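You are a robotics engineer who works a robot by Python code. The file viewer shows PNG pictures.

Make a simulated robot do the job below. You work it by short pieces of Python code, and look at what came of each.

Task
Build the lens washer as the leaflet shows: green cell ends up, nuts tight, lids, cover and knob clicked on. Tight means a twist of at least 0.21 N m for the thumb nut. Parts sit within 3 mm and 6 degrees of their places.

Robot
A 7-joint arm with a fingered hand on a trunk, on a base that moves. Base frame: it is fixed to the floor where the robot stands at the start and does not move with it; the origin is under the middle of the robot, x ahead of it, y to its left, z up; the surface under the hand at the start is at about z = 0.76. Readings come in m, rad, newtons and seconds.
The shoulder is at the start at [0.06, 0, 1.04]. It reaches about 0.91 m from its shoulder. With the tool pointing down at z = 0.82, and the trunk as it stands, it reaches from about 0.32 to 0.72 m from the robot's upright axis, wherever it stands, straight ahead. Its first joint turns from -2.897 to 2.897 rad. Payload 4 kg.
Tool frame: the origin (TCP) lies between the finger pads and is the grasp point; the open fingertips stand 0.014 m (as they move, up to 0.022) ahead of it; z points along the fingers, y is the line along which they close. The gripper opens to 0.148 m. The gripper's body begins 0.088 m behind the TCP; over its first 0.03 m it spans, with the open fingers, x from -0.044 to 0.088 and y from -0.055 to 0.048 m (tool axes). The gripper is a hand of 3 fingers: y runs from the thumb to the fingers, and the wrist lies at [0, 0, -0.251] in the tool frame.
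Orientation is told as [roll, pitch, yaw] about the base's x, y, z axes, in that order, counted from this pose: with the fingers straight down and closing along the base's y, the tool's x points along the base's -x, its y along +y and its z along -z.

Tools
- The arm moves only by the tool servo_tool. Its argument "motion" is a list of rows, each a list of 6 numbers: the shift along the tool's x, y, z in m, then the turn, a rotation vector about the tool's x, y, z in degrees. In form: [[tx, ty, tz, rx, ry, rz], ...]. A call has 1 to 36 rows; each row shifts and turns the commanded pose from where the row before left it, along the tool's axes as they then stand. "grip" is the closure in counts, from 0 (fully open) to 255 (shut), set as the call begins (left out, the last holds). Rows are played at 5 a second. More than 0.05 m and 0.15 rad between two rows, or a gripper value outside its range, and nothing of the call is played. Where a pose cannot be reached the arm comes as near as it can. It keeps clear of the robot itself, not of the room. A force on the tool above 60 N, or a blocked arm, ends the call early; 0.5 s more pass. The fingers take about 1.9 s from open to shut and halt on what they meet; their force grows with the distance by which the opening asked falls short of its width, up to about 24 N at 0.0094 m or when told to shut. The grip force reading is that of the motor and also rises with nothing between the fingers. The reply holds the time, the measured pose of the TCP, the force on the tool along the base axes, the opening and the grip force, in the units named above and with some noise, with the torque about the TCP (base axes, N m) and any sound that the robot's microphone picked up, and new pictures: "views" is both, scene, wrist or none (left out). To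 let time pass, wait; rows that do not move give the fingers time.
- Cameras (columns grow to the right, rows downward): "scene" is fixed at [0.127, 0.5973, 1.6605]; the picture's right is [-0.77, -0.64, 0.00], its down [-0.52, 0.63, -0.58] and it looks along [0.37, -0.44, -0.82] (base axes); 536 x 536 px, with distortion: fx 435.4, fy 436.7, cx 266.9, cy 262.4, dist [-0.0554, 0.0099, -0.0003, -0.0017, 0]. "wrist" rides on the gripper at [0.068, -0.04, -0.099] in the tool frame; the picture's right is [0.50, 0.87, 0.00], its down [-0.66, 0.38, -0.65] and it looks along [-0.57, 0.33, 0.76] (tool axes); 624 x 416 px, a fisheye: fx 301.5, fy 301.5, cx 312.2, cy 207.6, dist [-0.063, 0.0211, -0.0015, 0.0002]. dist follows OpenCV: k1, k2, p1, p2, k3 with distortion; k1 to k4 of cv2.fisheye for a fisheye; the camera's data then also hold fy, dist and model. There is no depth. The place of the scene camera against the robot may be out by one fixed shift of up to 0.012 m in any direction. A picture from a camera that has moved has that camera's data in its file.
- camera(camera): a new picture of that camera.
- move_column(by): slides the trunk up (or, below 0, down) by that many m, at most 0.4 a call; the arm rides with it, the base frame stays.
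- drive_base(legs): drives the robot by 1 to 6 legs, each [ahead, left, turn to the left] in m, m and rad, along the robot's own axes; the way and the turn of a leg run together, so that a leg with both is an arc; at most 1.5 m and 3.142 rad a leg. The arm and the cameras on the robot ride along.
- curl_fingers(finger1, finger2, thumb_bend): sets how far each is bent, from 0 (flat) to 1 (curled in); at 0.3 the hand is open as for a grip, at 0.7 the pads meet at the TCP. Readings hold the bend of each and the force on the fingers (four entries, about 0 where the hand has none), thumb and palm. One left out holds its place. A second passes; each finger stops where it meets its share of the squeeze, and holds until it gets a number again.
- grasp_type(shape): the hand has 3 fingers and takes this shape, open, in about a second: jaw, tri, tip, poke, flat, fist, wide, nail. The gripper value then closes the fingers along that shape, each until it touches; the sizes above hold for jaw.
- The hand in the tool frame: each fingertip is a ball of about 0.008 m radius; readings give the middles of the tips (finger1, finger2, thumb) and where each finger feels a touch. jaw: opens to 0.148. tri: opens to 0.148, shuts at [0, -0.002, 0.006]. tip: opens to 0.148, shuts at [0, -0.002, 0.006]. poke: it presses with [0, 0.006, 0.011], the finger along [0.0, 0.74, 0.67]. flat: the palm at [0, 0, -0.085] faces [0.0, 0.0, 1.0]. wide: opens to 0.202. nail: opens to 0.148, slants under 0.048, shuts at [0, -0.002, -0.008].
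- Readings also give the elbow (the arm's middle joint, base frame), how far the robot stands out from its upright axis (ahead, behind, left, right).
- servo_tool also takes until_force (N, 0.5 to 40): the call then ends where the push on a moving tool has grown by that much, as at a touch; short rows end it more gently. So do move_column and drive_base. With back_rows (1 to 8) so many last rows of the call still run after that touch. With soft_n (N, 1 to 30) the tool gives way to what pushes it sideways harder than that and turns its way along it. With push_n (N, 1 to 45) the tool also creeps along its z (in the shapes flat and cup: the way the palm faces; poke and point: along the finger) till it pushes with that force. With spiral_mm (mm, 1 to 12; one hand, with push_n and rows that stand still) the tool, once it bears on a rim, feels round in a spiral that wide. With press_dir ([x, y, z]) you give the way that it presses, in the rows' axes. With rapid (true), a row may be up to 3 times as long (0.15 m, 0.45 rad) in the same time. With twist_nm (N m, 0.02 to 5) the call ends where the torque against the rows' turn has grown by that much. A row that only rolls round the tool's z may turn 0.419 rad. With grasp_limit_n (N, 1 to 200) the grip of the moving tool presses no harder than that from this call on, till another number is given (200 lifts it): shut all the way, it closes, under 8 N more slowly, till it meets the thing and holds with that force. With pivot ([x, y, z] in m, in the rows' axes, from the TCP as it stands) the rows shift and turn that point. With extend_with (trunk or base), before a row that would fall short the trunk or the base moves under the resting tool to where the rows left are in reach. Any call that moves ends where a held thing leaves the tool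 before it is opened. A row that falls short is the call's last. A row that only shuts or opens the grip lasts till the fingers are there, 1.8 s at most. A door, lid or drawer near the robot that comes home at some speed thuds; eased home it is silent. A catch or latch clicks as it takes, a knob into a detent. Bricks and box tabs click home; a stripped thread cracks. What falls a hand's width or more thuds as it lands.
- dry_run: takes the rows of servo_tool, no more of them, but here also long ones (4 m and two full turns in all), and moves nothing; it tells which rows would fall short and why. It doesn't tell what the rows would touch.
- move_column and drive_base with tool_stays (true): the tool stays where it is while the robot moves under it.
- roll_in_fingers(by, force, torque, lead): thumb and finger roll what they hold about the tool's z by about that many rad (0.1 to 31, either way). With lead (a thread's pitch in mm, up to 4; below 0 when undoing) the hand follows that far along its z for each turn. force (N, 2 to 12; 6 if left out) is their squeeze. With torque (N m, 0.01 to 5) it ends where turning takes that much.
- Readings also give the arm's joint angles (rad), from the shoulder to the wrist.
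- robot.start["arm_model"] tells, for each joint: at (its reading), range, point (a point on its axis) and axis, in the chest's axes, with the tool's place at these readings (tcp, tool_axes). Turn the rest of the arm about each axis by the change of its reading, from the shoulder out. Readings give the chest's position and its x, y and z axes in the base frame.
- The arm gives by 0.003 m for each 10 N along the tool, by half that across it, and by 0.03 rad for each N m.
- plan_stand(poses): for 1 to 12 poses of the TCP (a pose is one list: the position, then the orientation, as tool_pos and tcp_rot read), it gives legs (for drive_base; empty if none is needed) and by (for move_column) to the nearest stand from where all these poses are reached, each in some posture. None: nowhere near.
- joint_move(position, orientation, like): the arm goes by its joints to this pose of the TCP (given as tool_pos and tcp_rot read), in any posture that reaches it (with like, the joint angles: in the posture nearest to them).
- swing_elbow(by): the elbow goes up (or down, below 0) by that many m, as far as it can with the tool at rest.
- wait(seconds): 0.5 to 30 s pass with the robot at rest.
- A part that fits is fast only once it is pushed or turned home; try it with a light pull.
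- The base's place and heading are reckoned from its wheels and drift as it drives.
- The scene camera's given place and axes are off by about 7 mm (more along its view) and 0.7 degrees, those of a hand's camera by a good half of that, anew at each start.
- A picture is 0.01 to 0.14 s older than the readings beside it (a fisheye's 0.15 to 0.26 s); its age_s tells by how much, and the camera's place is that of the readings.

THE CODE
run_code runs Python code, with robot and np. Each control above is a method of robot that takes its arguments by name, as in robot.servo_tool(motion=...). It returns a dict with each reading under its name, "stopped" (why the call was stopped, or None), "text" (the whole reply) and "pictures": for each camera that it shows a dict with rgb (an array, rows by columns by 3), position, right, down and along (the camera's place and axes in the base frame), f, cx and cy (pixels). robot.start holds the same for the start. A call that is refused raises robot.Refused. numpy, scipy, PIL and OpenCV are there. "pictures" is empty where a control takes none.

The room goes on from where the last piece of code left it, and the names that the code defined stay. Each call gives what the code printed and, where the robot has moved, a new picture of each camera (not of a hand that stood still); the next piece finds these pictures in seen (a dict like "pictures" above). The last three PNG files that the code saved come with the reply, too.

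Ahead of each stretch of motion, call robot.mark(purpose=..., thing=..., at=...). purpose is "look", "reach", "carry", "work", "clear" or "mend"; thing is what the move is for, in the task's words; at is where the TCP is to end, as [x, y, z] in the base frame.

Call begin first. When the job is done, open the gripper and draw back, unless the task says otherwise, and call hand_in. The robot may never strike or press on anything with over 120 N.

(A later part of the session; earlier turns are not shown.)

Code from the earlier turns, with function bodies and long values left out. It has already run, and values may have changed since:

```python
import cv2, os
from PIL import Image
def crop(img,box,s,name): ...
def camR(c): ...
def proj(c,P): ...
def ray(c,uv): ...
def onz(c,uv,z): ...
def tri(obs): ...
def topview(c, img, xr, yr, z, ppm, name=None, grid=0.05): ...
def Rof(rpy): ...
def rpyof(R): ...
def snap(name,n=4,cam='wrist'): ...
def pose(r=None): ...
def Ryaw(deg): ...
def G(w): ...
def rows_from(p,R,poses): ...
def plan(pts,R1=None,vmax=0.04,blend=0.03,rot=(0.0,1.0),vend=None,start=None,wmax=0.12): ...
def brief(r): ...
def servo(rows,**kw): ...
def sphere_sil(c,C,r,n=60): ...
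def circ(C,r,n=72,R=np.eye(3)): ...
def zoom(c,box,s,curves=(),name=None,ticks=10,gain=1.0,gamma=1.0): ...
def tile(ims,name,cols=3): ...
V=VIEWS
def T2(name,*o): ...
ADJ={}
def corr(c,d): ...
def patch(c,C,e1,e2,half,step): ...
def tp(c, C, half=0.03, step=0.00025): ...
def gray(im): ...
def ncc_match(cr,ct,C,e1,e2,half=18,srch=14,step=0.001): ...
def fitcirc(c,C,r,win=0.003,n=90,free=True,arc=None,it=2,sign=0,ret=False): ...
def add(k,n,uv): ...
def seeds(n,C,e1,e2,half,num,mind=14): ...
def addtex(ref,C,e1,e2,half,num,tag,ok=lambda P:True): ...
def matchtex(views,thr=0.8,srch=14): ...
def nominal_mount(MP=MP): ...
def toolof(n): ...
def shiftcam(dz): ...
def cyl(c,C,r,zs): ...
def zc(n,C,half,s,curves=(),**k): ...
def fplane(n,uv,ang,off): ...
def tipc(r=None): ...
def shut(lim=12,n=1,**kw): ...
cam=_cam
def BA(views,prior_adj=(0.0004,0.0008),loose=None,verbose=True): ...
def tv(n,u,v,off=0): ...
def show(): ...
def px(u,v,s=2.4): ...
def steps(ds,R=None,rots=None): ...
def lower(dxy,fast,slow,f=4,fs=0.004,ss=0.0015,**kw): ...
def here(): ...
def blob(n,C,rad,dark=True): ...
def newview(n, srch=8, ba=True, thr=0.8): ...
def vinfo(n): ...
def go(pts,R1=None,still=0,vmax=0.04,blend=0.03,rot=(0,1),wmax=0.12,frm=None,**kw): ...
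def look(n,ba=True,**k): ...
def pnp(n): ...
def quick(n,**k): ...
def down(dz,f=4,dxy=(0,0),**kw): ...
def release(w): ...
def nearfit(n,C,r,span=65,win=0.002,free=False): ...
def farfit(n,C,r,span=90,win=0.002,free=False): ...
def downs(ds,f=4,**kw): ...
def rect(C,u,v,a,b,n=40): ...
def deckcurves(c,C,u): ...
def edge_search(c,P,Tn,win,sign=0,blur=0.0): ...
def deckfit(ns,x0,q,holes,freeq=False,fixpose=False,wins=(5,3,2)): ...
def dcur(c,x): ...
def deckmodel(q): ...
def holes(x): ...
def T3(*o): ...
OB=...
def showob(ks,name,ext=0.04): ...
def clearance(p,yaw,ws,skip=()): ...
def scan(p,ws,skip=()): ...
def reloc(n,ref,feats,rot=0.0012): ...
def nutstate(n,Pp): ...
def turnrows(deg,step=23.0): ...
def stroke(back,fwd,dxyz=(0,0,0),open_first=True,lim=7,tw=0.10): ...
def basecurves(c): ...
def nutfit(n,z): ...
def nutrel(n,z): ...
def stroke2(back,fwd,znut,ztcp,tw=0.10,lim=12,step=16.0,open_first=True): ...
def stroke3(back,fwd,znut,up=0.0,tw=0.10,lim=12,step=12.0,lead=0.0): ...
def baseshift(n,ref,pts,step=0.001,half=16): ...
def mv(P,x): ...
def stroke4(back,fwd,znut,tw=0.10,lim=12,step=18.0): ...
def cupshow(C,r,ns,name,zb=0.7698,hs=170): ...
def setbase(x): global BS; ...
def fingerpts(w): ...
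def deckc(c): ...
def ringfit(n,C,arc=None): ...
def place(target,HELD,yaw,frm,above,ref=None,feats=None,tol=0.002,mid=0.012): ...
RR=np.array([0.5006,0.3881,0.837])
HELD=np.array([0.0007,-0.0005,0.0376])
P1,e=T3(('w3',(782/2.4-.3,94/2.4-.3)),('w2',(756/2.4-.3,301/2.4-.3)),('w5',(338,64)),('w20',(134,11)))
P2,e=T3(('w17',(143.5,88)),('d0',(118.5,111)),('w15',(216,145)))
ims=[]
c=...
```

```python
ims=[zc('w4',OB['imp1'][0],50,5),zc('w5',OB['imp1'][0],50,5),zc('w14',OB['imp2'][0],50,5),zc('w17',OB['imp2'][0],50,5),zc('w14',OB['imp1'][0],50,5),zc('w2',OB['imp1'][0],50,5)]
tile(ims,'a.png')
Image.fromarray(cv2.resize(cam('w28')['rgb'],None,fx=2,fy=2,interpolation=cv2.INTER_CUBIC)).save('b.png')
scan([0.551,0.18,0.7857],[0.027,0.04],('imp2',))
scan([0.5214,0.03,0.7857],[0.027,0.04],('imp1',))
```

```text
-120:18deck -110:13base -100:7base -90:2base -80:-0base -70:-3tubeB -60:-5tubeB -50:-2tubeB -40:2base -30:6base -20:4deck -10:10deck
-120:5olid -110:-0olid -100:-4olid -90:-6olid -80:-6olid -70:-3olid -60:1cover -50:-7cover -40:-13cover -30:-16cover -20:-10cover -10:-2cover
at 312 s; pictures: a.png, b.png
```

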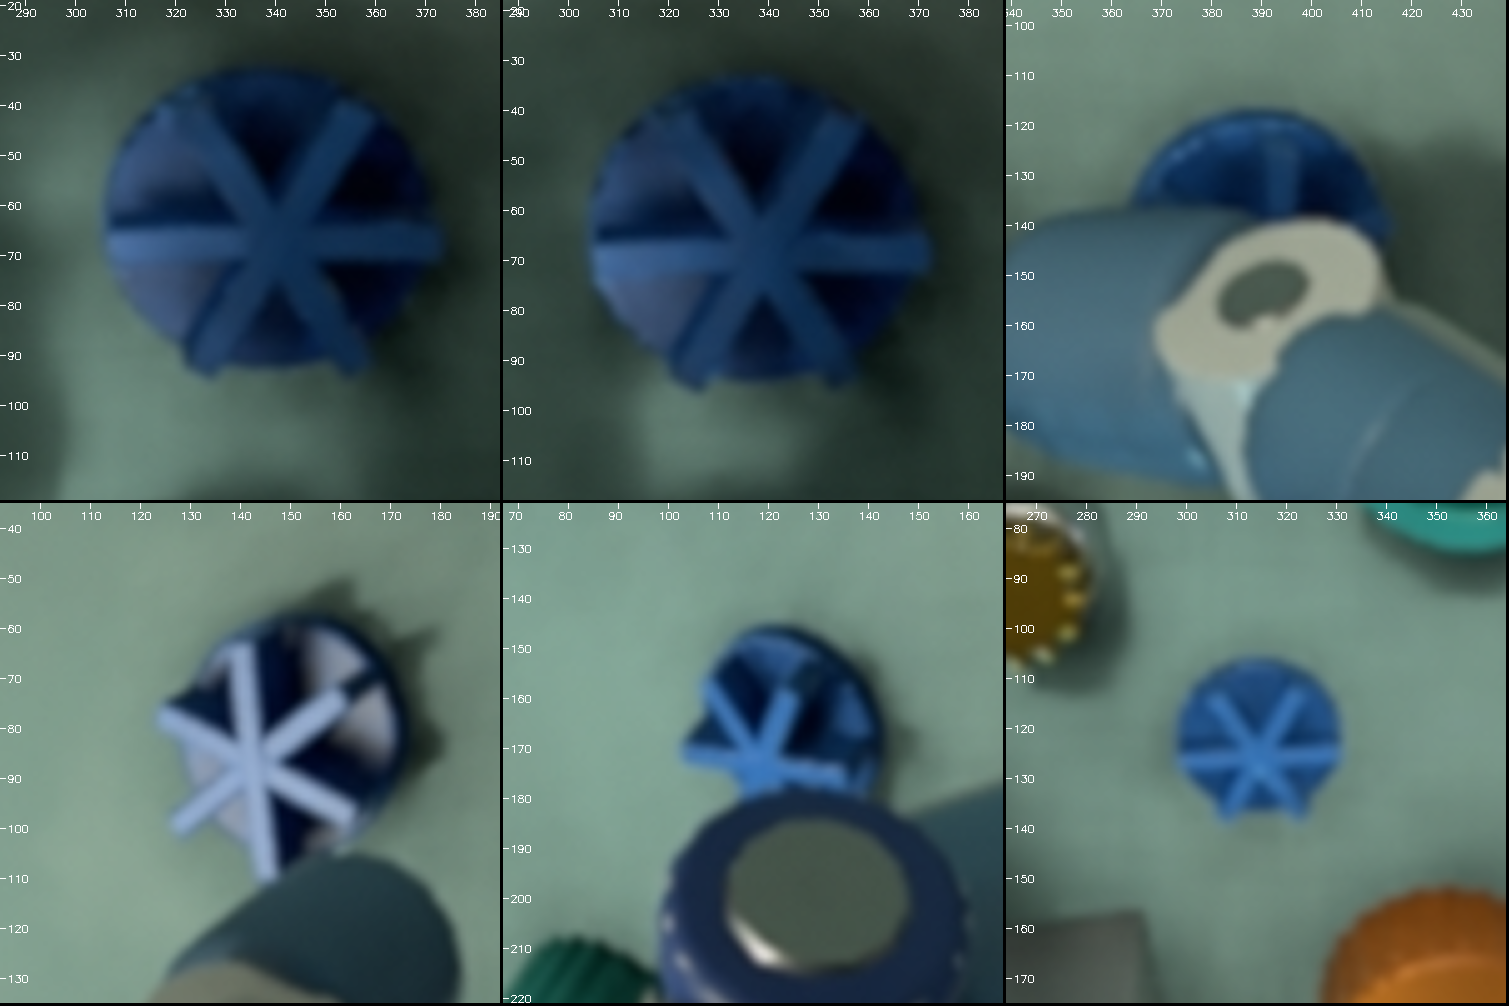

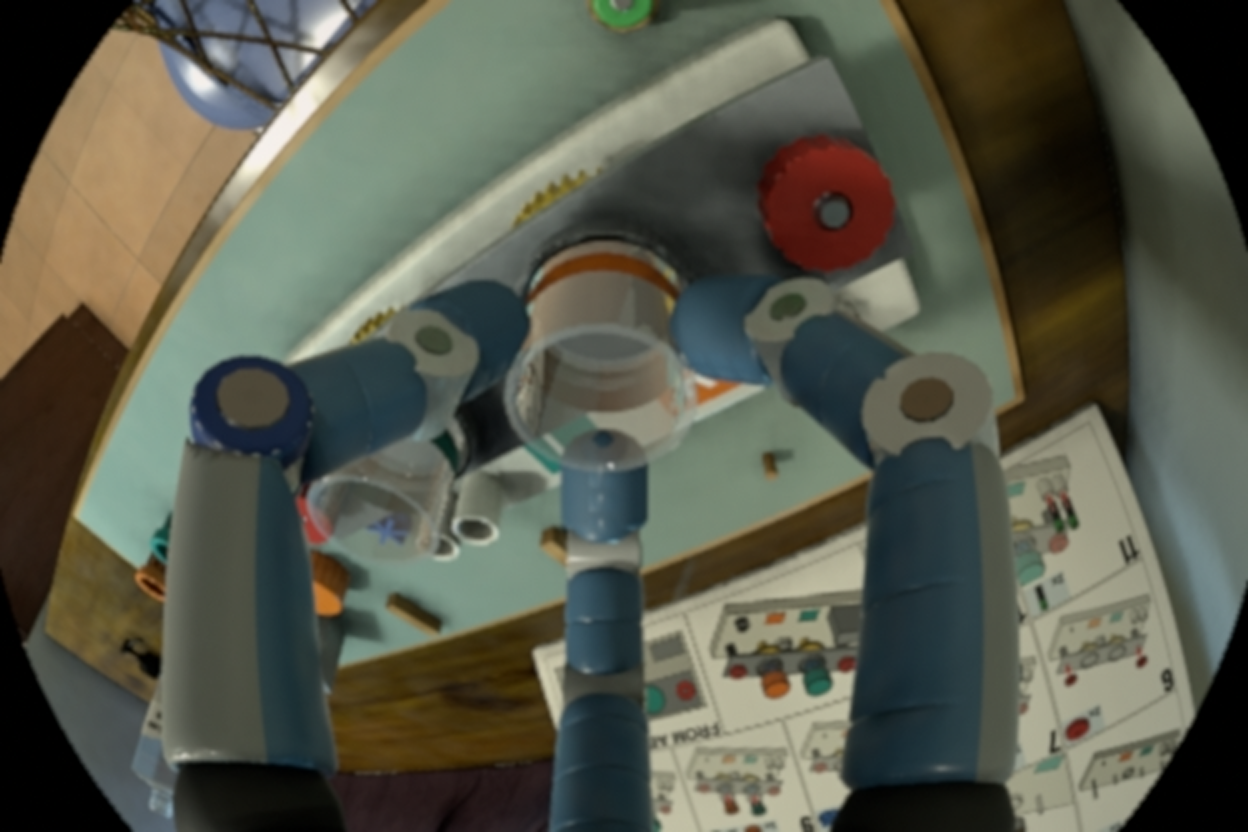

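```python
def star(C,th,r=0.0135,hw=0.0012):
    o=[]
    for k in range(3):
        a=np.radians(th+60*k);u=np.array([np.cos(a),np.sin(a),0]);v=np.array([-u[1],u[0],0])
        o.append(rect(np.array(C),u,v,r,hw,n=14))
    return np.concatenate(o)
# imp1 tips
t4=np.array([(307.5,67.5),(322,41),(356.5,40.5),(372.5,67.5),(356,91.5),(324.5,93)],float)
t2=np.array([(299.5,126.5),(305.5,113.5),(323,112),(330.5,124.8),(323,138),(308,138.3)],float)
print(T3(('w4',(340.3,67)),('w14',(118.5,172.5)),('w2',(315,125.8))))
for z in(0.778,0.779,0.78):
    P=onz(cam('w4'),t4,z);c=P.mean(0);print(z,c,np.linalg.norm(P-c,axis=1).round(4),(np.degrees(np.arctan2(*(P-c)[:,[1,0]].T))%60).round(1))
t17=np.array([(140.5,63),(161,73),(163,97.5),(146,110),(127,100),(124.5,77)],float)
for z in(0.778,0.779,0.78):
    P=onz(cam('w17'),t17,z);c=P.mean(0);print(z,c,np.linalg.norm(P-c,axis=1).round(4),(np.degrees(np.arctan2(*(P-c)[:,[1,0]].T))%60).round(1))
def scan2(p,ws,skip=(),rng=range(-60,61,10)):
    print(' '.join('%d:%.0f%s'%(y,c[0]*1000,c[1][:5]) for y in rng for c in[clearance(p,y,ws,skip)]))
scan2([0.551,0.18,0.7857],[0.024,0.036],('imp2',),range(-30,31,5))
scan2([0.5214,0.03,0.7857],[0.024,0.036],('imp1',),range(-30,31,5))
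```

```text
(array([0.5223, 0.0304, 0.7785]), np.float64(2.4))
0.778 [0.5232 0.0308 0.778 ] [0.0127 0.0128 0.0128 0.0129 0.0125 0.0129] [2.3 3.9 2.5 1.9 3.3 3. ]
0.779 [0.5231 0.031  0.779 ] [0.0125 0.0127 0.0127 0.0128 0.0124 0.0128] [2.3 3.9 2.5 1.9 3.3 3. ]
0.78 [0.523  0.0313 0.78  ] [0.0124 0.0126 0.0126 0.0126 0.0123 0.0127] [2.3 3.9 2.5 1.9 3.3 3. ]
0.778 [0.5513 0.1794 0.778 ] [0.0128 0.0131 0.0129 0.0129 0.0131 0.0127] [48.9 48.8 48.6 48.4 48.3 48.2]
0.779 [0.5518 0.1799 0.779 ] [0.0127 0.013  0.0128 0.0128 0.013  0.0126] [48.9 48.8 48.6 48.4 48.3 48.2]
0.78 [0.5523 0.1804 0.78  ] [0.0126 0.0129 0.0127 0.0127 0.0129 0.0125] [48.9 48.8 48.6 48.4 48.3 48.2]
-30:7base -25:5deck -20:6deck -15:8deck -10:11deck -5:14deck 0:19deck 5:17base 10:13base 15:10base 20:7base 25:5base 30:3base
-30:-15cover -25:-13cover -20:-10cover -15:-6cover -10:-2cover -5:2cover 0:6olid 5:3olid 10:0olid 15:-2olid 20:-3olid 25:-4olid 30:-5olid
at 312 s; pictures: none, as the robot has not moved
```

```python
p,R=toolof('w28')
robot.mark(purpose='clear',thing='orange cup',at=[p[0],p[1],0.905])
release(0.052)
robot.mark(purpose='reach',thing='impeller',at=[0.5515,0.1797,0.7862])
print(clearance([0.5515,0.1797,0.82],-11.5,[0.052],('imp2',)))
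r=go([[p[0],p[1],0.925],[0.5515,0.1797,0.915],[0.5515,0.1797,0.82]],Ryaw(-11.5),still=2,vmax=0.045,blend=0.03,rot=(0.12,0.8),frm='w28')
c=look('w29');print(toolof('w29')[0])
I2=np.array([0.5515,0.1797,0.7785])
zoom(c,(0,0,624,416),2,[proj(c,star(I2,48.5,0.0129))],name='a.png',ticks=0)
zc('w29',I2,50,8,[proj(c,star(I2,48.5,0.0129))],name='b.png')
```

```text
t=314.4 p [0.4999 0.3853 0.8747] rpy [ -0.29  -0.23 -69.96] F [0.4, -0.7, -0.8] T [0.0, 0.0, -0.02] w 0.0524 ff 0.1 stop: None
   > mean force: [0.02, 0.12, 0.73]
   > joints allow a turn about the tool's z of: [3.665, -4.014]
(np.float64(0.014007181405730151), 'deck')
t=318.7 p [0.5516 0.1771 0.82  ] rpy [  0.17   0.11 -11.57] F [-1.0, 0.0, 0.9] T [0.04, 0.01, 0.01] w 0.053 ff 0.0 stop: None
   > mean force: [0.05, 0.11, -0.32]
   > joints allow a turn about the tool's z of: [5.236, -2.443]
{'w29': 17}
w29 17 med 0.12 >1: [] TCP [0.5531 0.1779 0.8189] [  0.14   0.11 -11.57] -read [ 1.5  0.8 -1.1]
[0.5531 0.1779 0.8189]
at 319 s; pictures: scene, wrist, a.png, b.png
```

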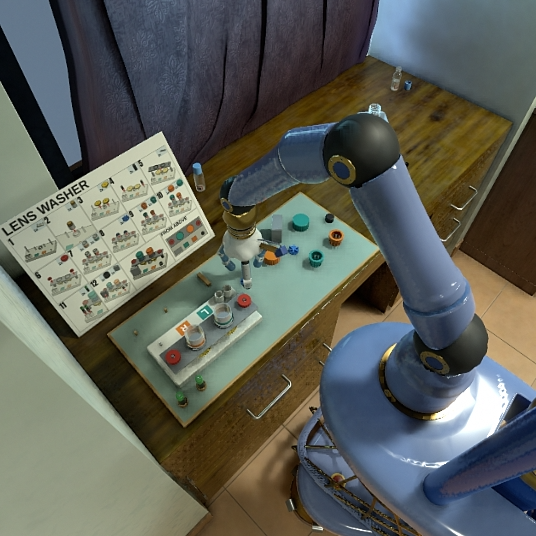

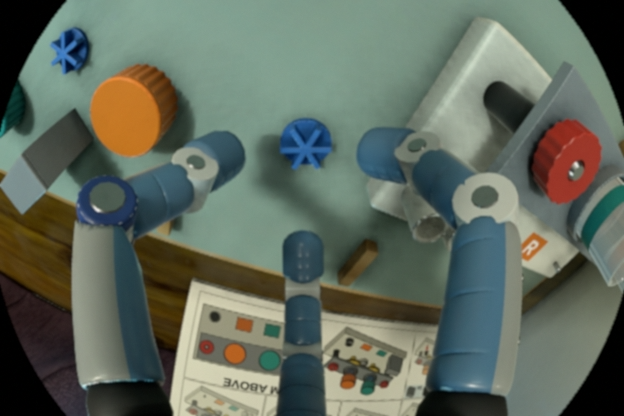

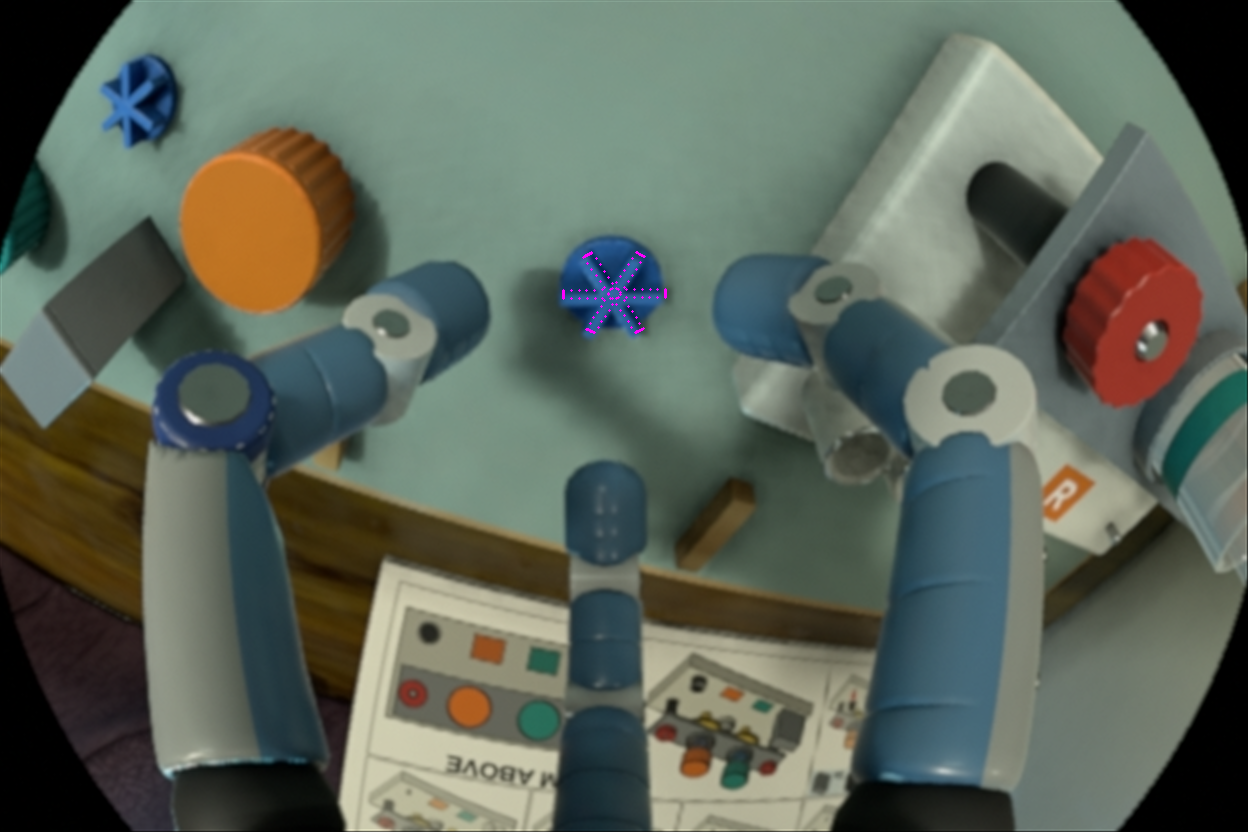

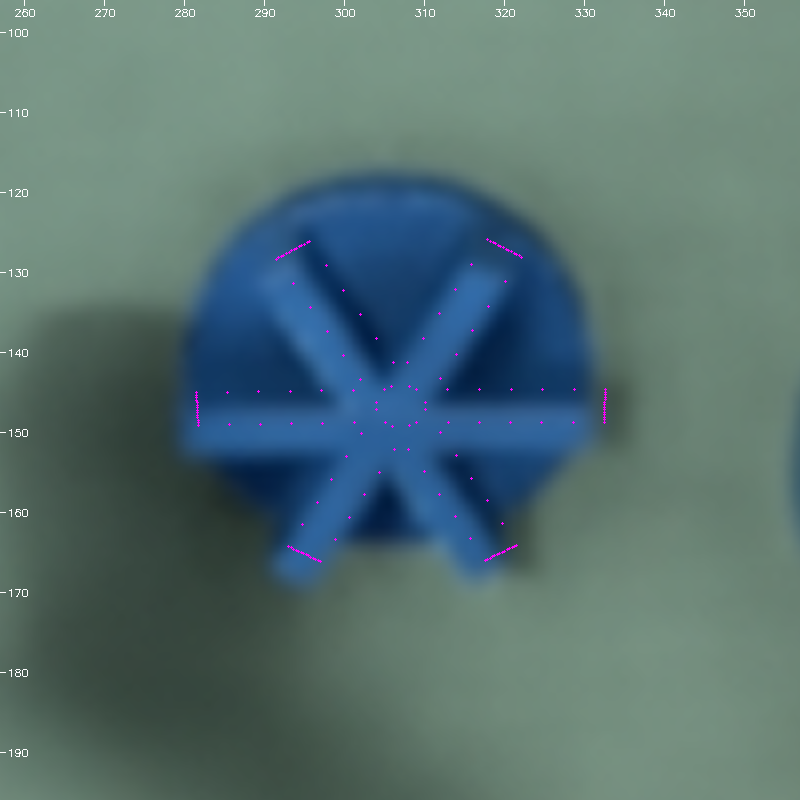

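```python
print(T3(('w29',(305.4,149.6)),('w17',(142.8,86.2))))
c=cam('w29')
for z in(0.779,0.780,0.781):
    C=onz(c,[(305.4,149.6)],z)[0];print(C,np.linalg.norm(onz(c,[(279.8,150),(331.2,149.3)],z)-C,axis=1), 'near edge r',np.linalg.norm(onz(c,[(305.5,117.6)],0.7698)[0][:2]-C[:2]),'far disc edge',[np.linalg.norm(onz(c,[(305.3,163.6)],zz)[0][:2]-C[:2]).round(4) for zz in(0.772,0.773,0.774)])
print(T3(('w29',(64.0,51.7)),('w4',(340.3,67)),('w2',(315,125.8))))
print(T3(('w14',(118.5,172.5)),('w4',(340.3,67)),('w2',(315,125.8))))
```

```text
(array([0.5521, 0.1799, 0.7799]), np.float64(1.6))
[0.5531 0.1793 0.779 ] [0.013  0.0131] near edge r 0.013878347531409077 far disc edge [np.float64(0.013), np.float64(0.0123), np.float64(0.0117)]
[0.5525 0.1792 0.78  ] [0.0129 0.013 ] near edge r 0.013300718398920518 far disc edge [np.float64(0.0136), np.float64(0.0129), np.float64(0.0123)]
[0.552 0.179 0.781] [0.0128 0.0129] near edge r 0.012723114034136347 far disc edge [np.float64(0.0141), np.float64(0.0135), np.float64(0.0129)]
(array([0.5223, 0.0304, 0.7796]), np.float64(1.7))
(array([0.5221, 0.0304, 0.7787]), np.float64(2.4))
at 319 s; pictures: none, as the robot has not moved
```

```python
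I2=np.array([0.5524,0.1794,0.780])
r=go([[I2[0],I2[1],0.805],[I2[0],I2[1],0.7862]],Ryaw(-11.5),still=2,vmax=0.012,blend=0.01,frm='w29',grip=G(0.036))
c=quick('q');print(toolof('q')[0]-I2, tipc())
zc('q',I2,90,4,[proj(c,star(I2,48.5,0.0129))],name='b.png')
```

```text
t=320.1 p [0.5515 0.1794 0.7853] rpy [  0.17   0.11 -11.46] F [0.0, 0.3, -0.3] T [0.02, 0.0, -0.04] w 0.0349 ff 0.2 stop: None
   > mean force: [0.02, -0.16, -0.1]
   > joints allow a turn about the tool's z of: [5.236, -2.443]
{'q': 10}
q 10 med 0.16 >1: [] TCP [0.5511 0.1806 0.7857] [  0.16   0.04 -11.42] -read [-0.4  1.2  0.4]
[-0.0013  0.0012  0.0057] (array([ 0.    , -0.0018,  0.0052]), np.float64(0.023534423245317723))
at 320 s; pictures: scene, wrist, b.png
```

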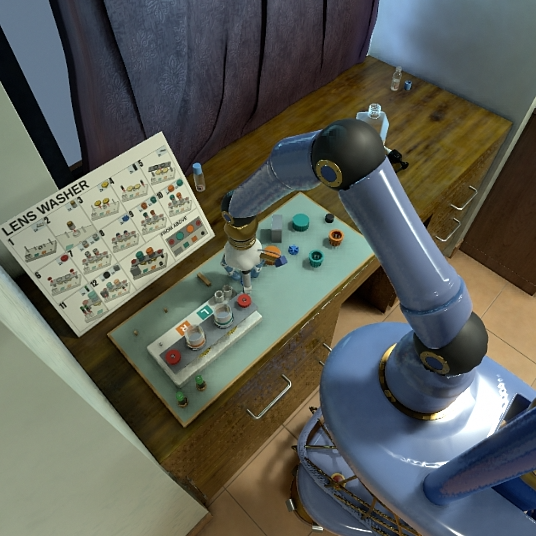

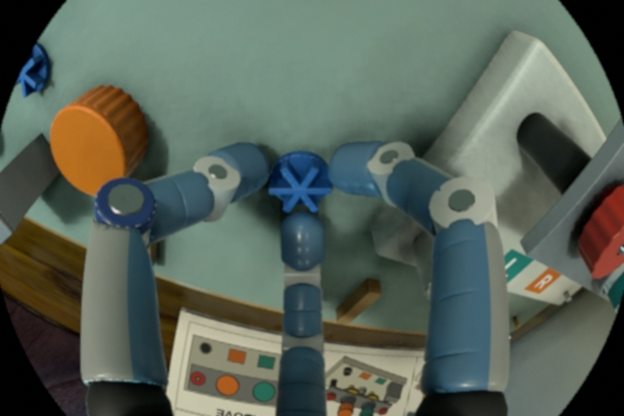

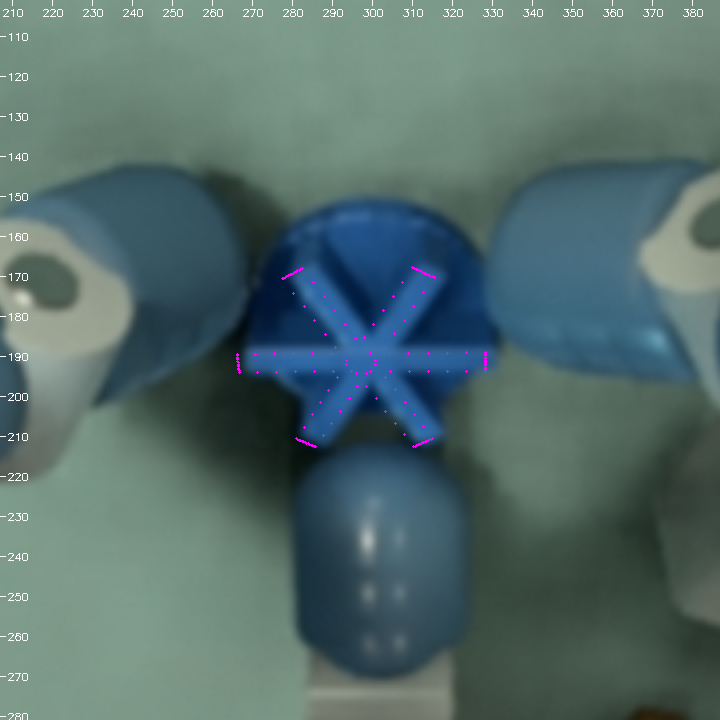

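```python
r=shut(5,n=2)
c=quick('q');zc('q',I2,90,4,name='b.png');print(toolof('q')[0])
```

```text
t=321.5 p [0.5515 0.1795 0.7856] rpy [  0.17   0.11 -11.46] F [-0.8, 0.0, -0.2] T [0.01, -0.02, 0.0] w 0.0154 ff 4.5 stop: None
   > mean force: [0.01, 0.1, 0.34]
   > touch: [[0.0112, 0.0059, 0.0073], [-0.0104, 0.006, 0.0068], [-0.0001, -0.0121, 0.0063]]
   > joints allow a turn about the tool's z of: [5.236, -2.443]
[[0.0138, 0.0081, 0.0059], [-0.0146, 0.0071, 0.006], [0.0, -0.0147, 0.0067]] [4.7, 5.0, 0.1, 0.0, 4.6, 0.1] (array([-0.0002,  0.001 ,  0.0062]), np.float64(0.015678164407451824))
{'q': 9}
q 9 med 0.13 >1: [] TCP [0.5511 0.1809 0.7857] [  0.2    0.04 -11.44] -read [-0.4  1.4  0.1]
[0.5511 0.1809 0.7857]
at 322 s; pictures: scene, wrist, b.png
```

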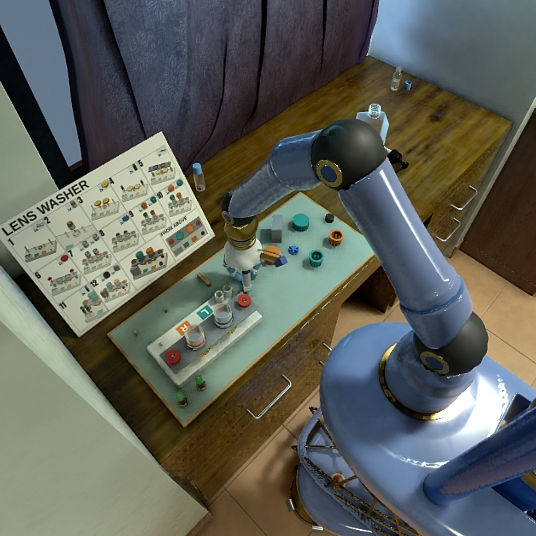

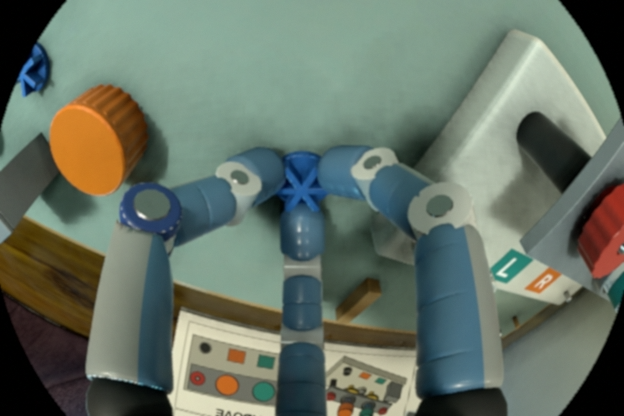

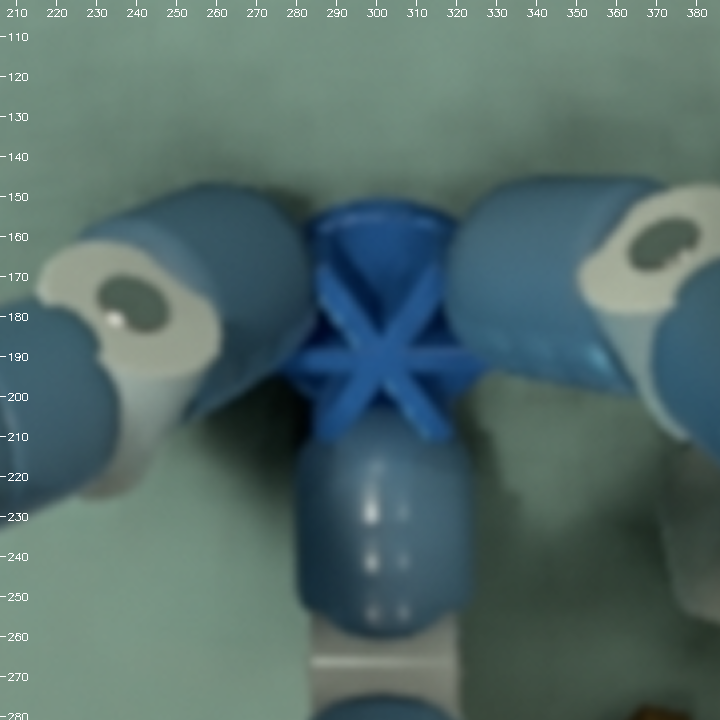

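```python
p,R=toolof('q');C=onz(cam('q'),[(302,190.3)],0.780)[0];HELD=R.T@(C-p);print(C,HELD)
V['g1']=V['q'];ADJ['g1']=ADJ['q'].copy()
CL=np.array([0.4915,0.3146,0.877]);CR=np.array([0.5006,0.3881,0.877])
T=CL+[0,0,0.020]-Ryaw(-11.5)@HELD;print(T)
robot.mark(purpose='carry',thing='impeller',at=[T[0],T[1],0.894])
r=go([[p[0],p[1],0.915],[T[0],T[1],0.922],T],Ryaw(-11.5),still=2,vmax=0.035,blend=0.05,frm='q')
c=look('w30');p,R=toolof('w30');print(p+R@HELD)
zc('w30',CL,90,6,[proj(c,star(p+R@HELD,48.5,0.0129))]+cyl(c,CL,0.0185,[0.877])+cyl(c,CL,0.0163,[0.877]),name='b.png')
```

```text
[0.5511 0.1814 0.78  ] [0.0001 0.0004 0.0057]
[0.4915 0.3141 0.9027]
t=324.4 p [0.4894 0.3132 0.9024] rpy [  0.    -0.11 -11.52] F [0.8, 0.4, -0.4] T [0.01, -0.01, 0.0] w 0.0163 ff 5.0 stop: None
   > mean force: [0.47, 0.45, 0.14]
   > touch: [[0.0111, 0.0057, 0.0069], [-0.0109, 0.0049, 0.0067], [0.0, -0.0108, 0.0072]]
   > joints allow a turn about the tool's z of: [4.887, -2.967]
{'w30': 52}
w30 52 med 0.09 >1: [] TCP [0.4898 0.3143 0.9023] [  0.02  -0.11 -11.44] -read [ 0.4  1.1 -0.1]
[0.4898 0.3147 0.8966]
at 324 s; pictures: scene, wrist, b.png
```

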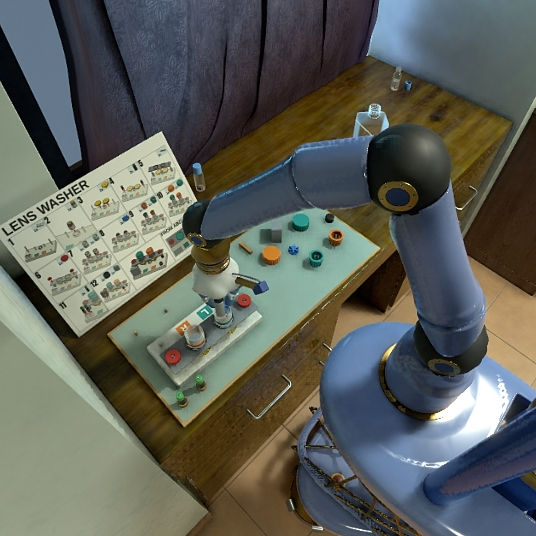

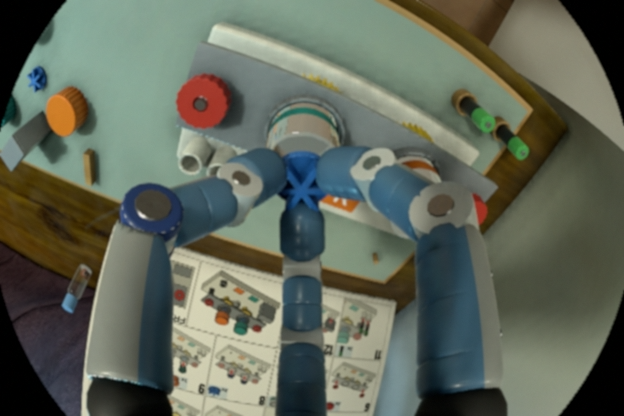

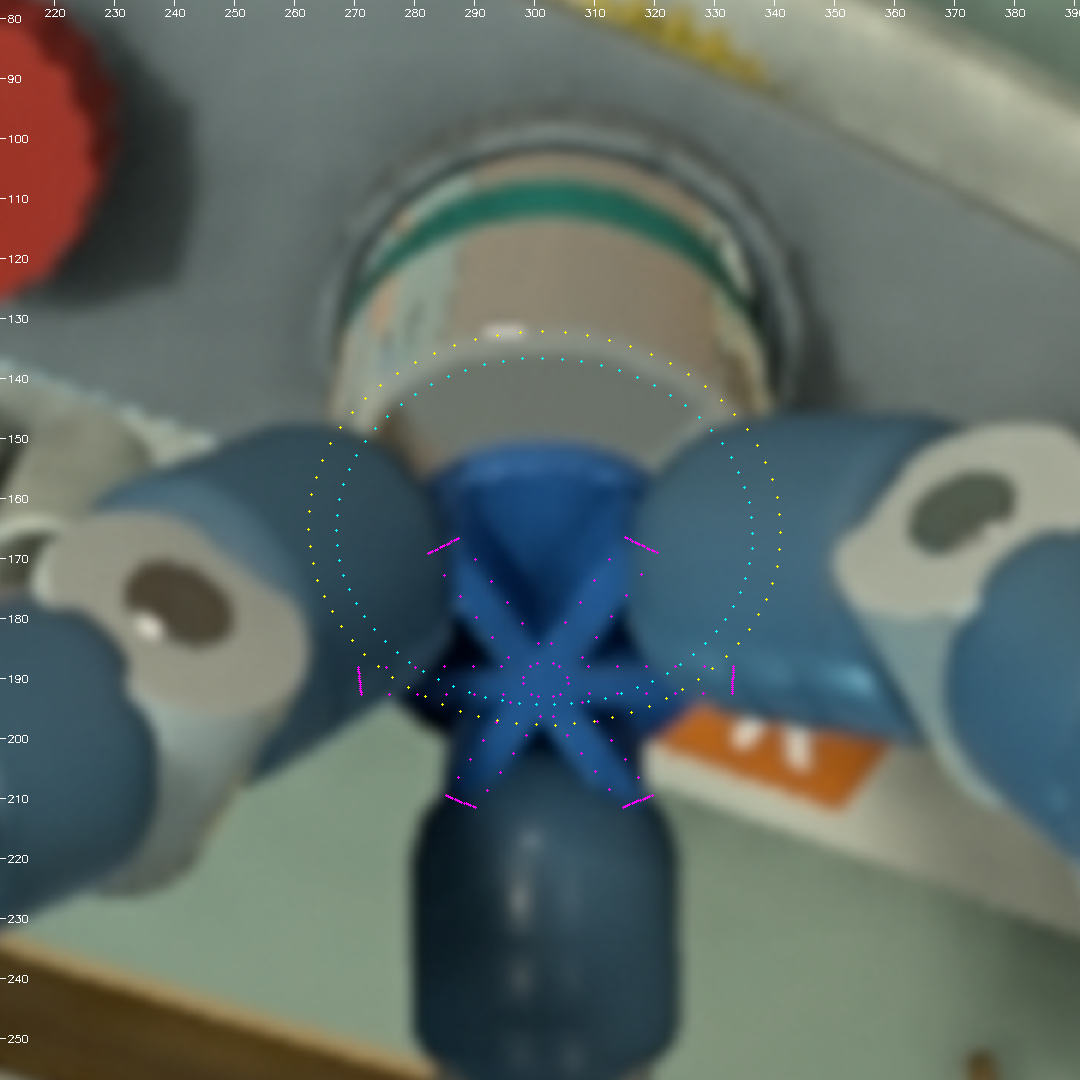

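```python
r=servo(steps([[0.0013,0,-0.003],[0,0,-0.003],[0,0,-0.0022]],R)+[[0]*6]*2)
c=quick('q');p,R=toolof('q');print((p+R@HELD-CL)*1000)
zc('q',CL,70,7,[proj(c,star(p+R@HELD,48.5,0.0129))]+cyl(c,CL,0.0185,[0.877])+cyl(c,CL,0.0163,[0.877]),name='b.png')
```

```text
t=325.5 p [0.4915 0.3144 0.8951] rpy [  0.    -0.11 -11.52] F [-0.4, 0.6, -0.2] T [0.02, -0.01, -0.01] w 0.0167 ff 5.2 stop: None
   > mean force: [0.11, 0.0, 0.4]
   > touch: [[0.0107, 0.0049, 0.0067], [-0.0117, 0.0053, 0.0075], [-0.0003, -0.0122, 0.0055]]
   > joints allow a turn about the tool's z of: [4.887, -2.967]
{'q': 51}
q 51 med 0.07 >1: ['M135'] TCP [0.4922 0.315  0.8948] [  0.08  -0.06 -11.43] -read [ 0.7  0.6 -0.3]
[ 0.6879  0.8935 12.058 ]
at 326 s; pictures: scene, wrist, b.png
```

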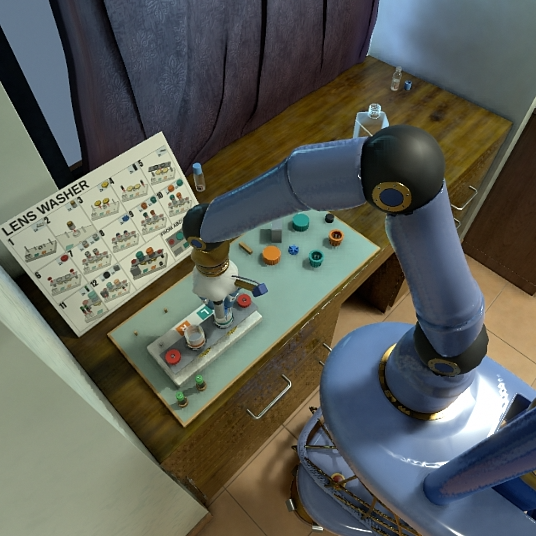

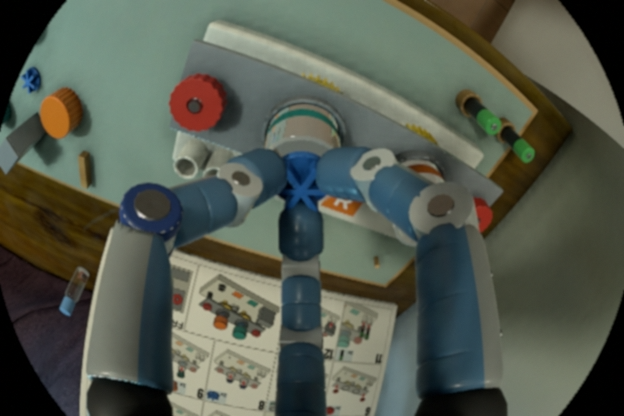

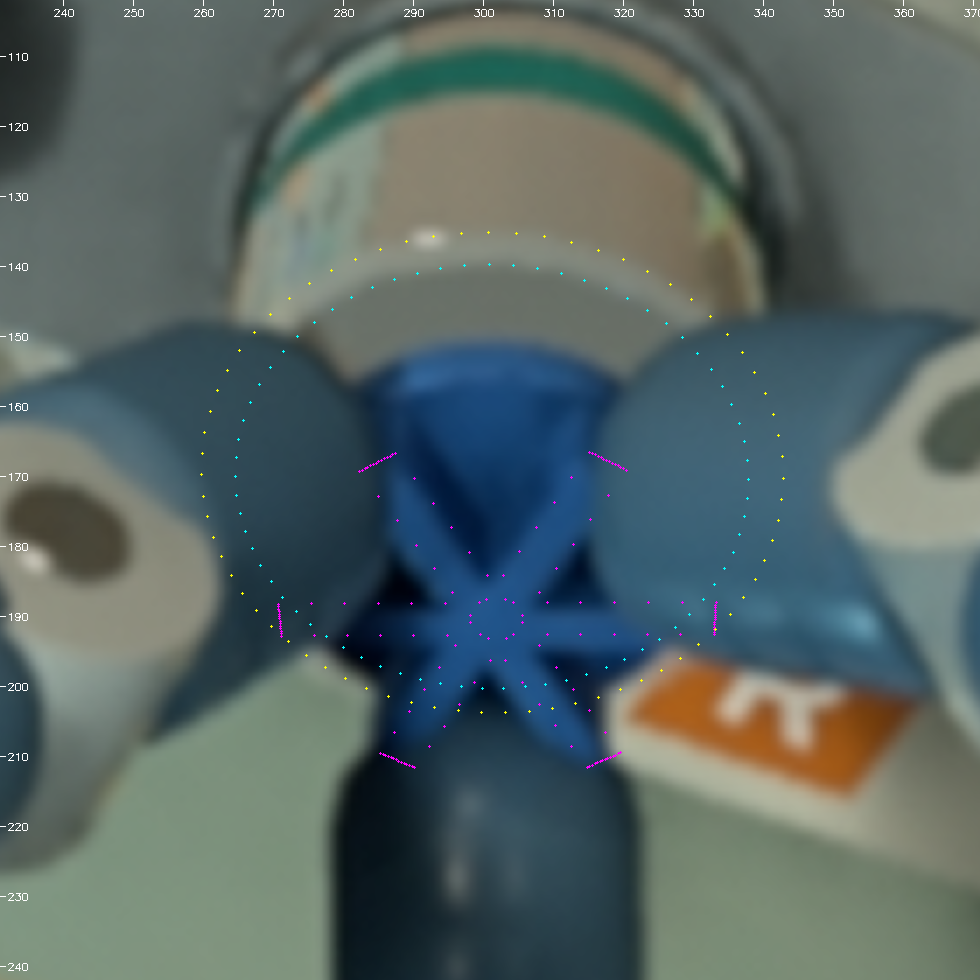

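```python
robot.mark(purpose='clear',thing='impeller',at=[float(x) for x in p])
r=servo([[0]*6]*2,grip=G(0.036))
c=look('w31');p,R=toolof('w31')
IC=np.array([CL[0],CL[1],0.849])
zc('w31',IC,70,7,[proj(c,star(IC,48.5,0.0129))],name='b.png')
c=snap('s12',4,'scene');ADJ['s12']=ADJ['s0'];zc('s12',IC,30,12,name='a.png')
```

```text
t=327.1 p [0.4915 0.3144 0.8953] rpy [  0.11  -0.11 -11.52] F [0.1, 0.5, 0.5] T [0.01, -0.01, -0.03] w 0.0349 ff 0.1 stop: None
   > mean force: [0.14, -0.19, -0.03]
   > joints allow a turn about the tool's z of: [4.887, -2.967]
{'w31': 62}
w31 62 med 0.05 >1: [] TCP [0.492  0.3154 0.8948] [  0.09  -0.06 -11.45] -read [ 0.5  1.  -0.5]
at 327 s; pictures: scene, wrist, b.png, a.png
```

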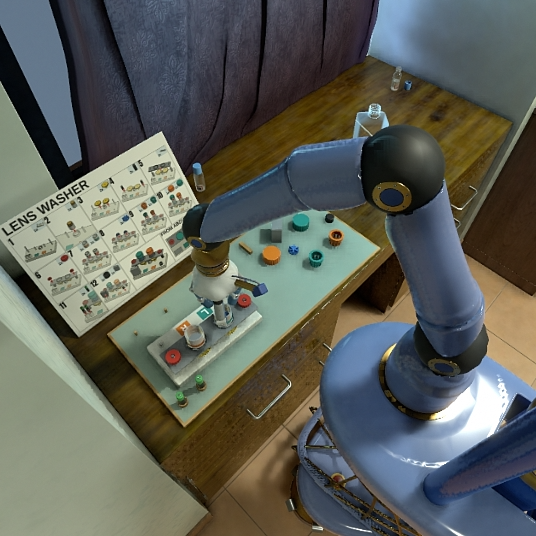

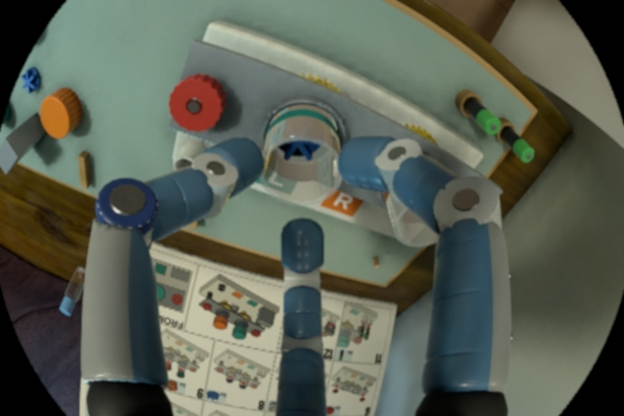

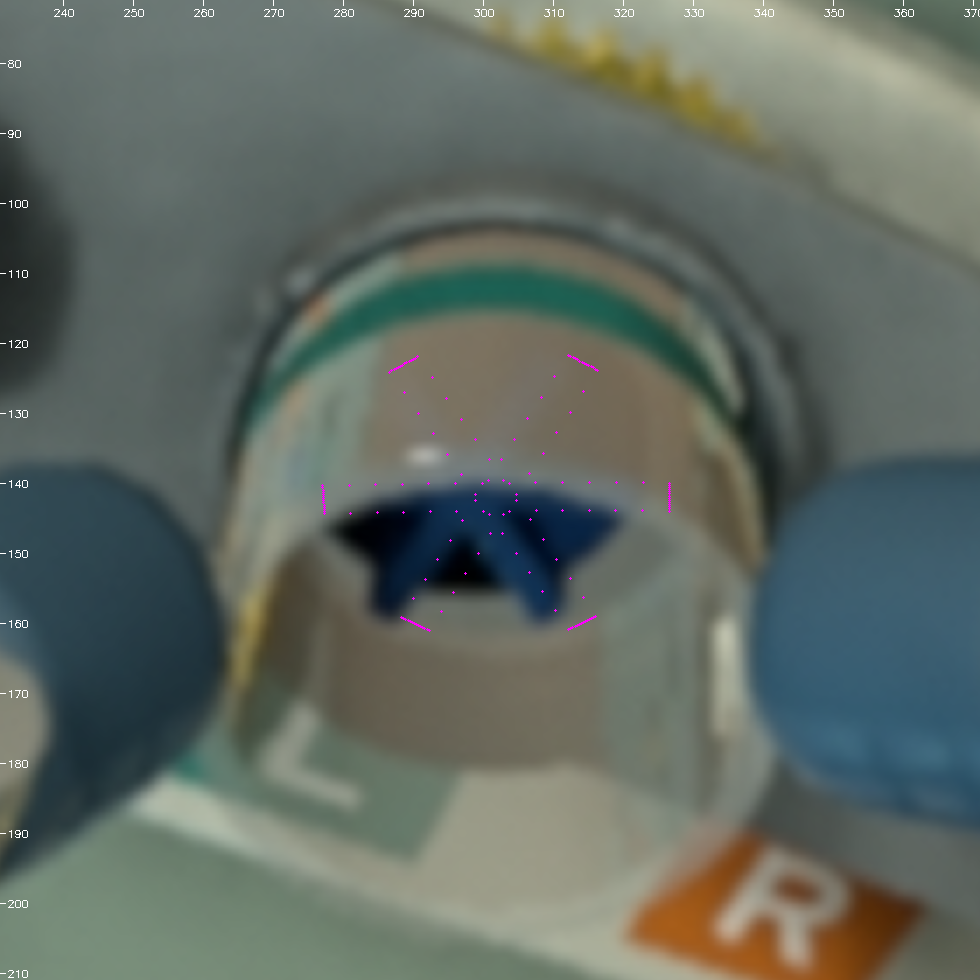

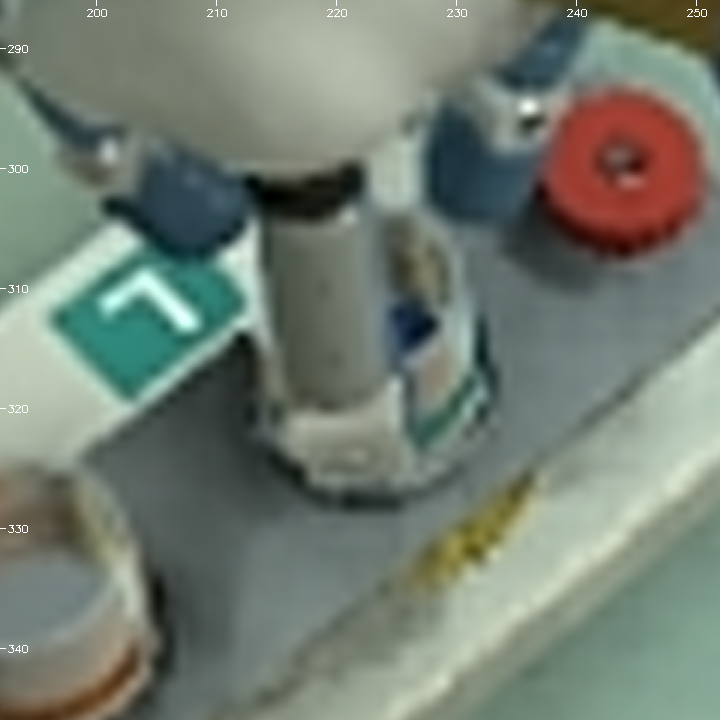

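```python
c=cam('w31')
for z in(0.849,0.850):
    P=onz(c,[(285.6,158.7),(308.6,159.2)],z);m=P.mean(0);d=P[1]-P[0];L=np.linalg.norm(d);n=np.array([d[1],-d[0],0])/L
    if n@(c['position']-m)<0:n=-n
    C=m+n*0.0113;print(z,L,C,(C-CL)[:2]*1000,np.degrees(np.arctan2(d[1],d[0])))
C=np.array([0.4918,0.3122,0.849])
rim=fitcirc(c,CL,0.0163,0.001,n=90,free=False);print(rim)
print(ringfit('w31',CL,arc=(110,290)))
zc('w31',IC,50,10,[proj(c,star(C,49.5,0.0129)),proj(c,circ([C[0],C[1],0.842],0.013)),proj(c,circ([CL[0],CL[1],0.839],0.0163))],name='b.png')
```

```text
0.849 0.01243560292176856 [0.4915 0.3121 0.849 ] [-0.0151 -2.4726] 106.46373902451047
0.85 0.01234573716694722 [0.4909 0.312  0.85  ] [-0.623  -2.6169] 106.46373902451039
(array([0.4917, 0.3147, 0.877 ]), 0.0163, np.float64(0.5111111111111111))
[(array([0.4926, 0.3153, 0.843 ]), np.float64(0.023282457597005986), np.float64(0.8666666666666667)), (array([0.4923, 0.3151, 0.843 ]), np.float64(0.02126816212858144), np.float64(0.8833333333333333))]
at 327 s; pictures: b.png
```

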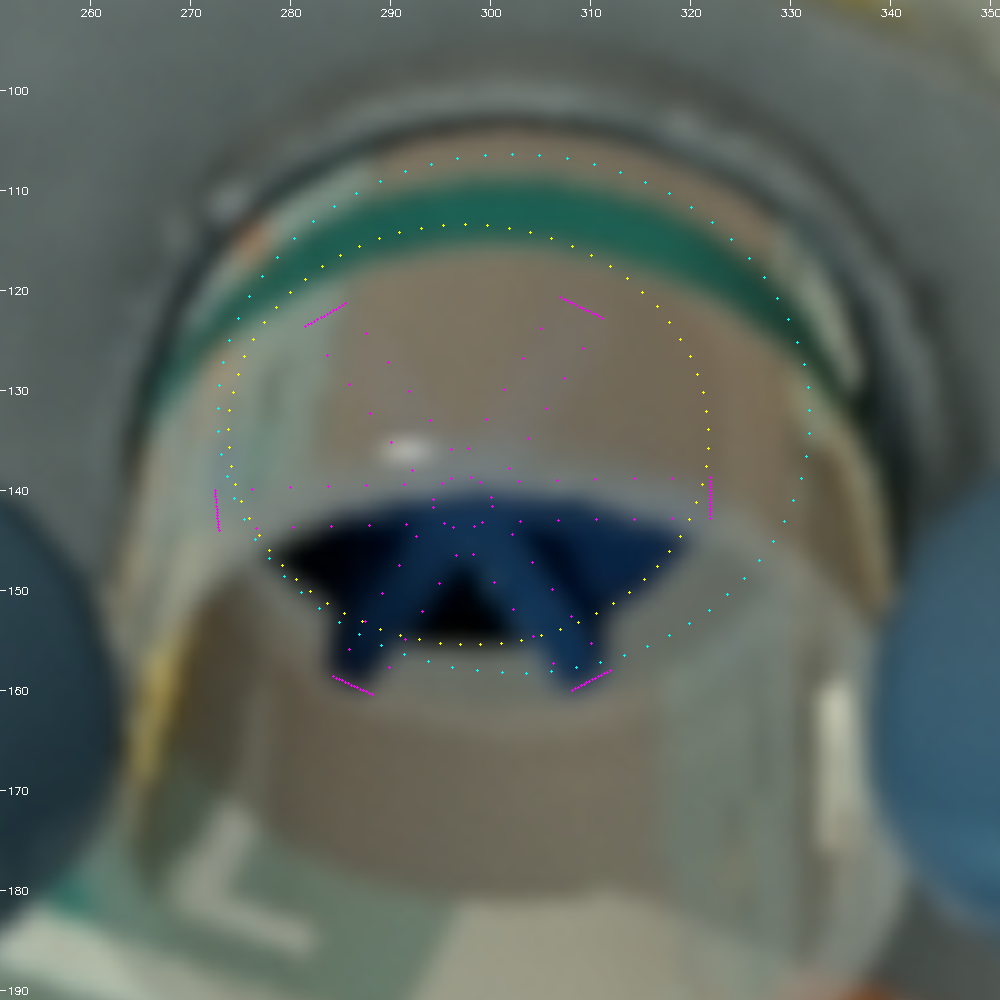

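```python
I1=np.array([0.5223,0.0304,0.780]);OB.pop('imp2',None)
robot.mark(purpose='reach',thing='impeller',at=[I1[0],I1[1],0.786])
p,R=toolof('w31')
print([clearance([I1[0],I1[1],z],1.5,[0.036],('imp1',)) for z in(0.786,0.8,0.82,0.84)])
r=go([[p[0],p[1]-0.01,0.912],[I1[0],I1[1],0.905],[I1[0],I1[1],0.815]],Ryaw(1.5),still=2,vmax=0.045,blend=0.04,rot=(0.1,0.8),frm='w31')
c=look('w32');p,R=toolof('w32')
zc('w32',I1,50,8,[proj(c,star(I1,3,0.0129))],name='b.png')
c=snap('s12',8,'scene');ADJ['s12']=ADJ['s0'];c=cam('s12');zc('s12',IC,20,20,cyl(c,CL,0.0185,[0.877])+[proj(c,star(C,49.5,0.0129))],name='a.png')
```

```text
[(np.float64(0.0044946720292418675), 'olid'), (np.float64(0.008485716699396663), 'cover'), (np.float64(0.010256000653276543), 'cover'), (np.float64(0.014154618195098596), 'cover')]
t=330.0 p [0.522  0.0284 0.8148] rpy [-0.06  0.    1.09] F [-0.2, 0.2, 0.0] T [-0.02, 0.01, 0.0] w 0.0349 ff 0.1 stop: None
   > mean force: [0.24, 0.48, 0.22]
   > joints allow a turn about the tool's z of: [5.76, -1.92]
{'w32': 22}
w32 22 med 0.06 >1: [] TCP [0.5224 0.0297 0.8143] [ 0.02 -0.07  1.09] -read [ 0.4  1.3 -0.5]
at 330 s; pictures: scene, wrist, b.png, a.png
```

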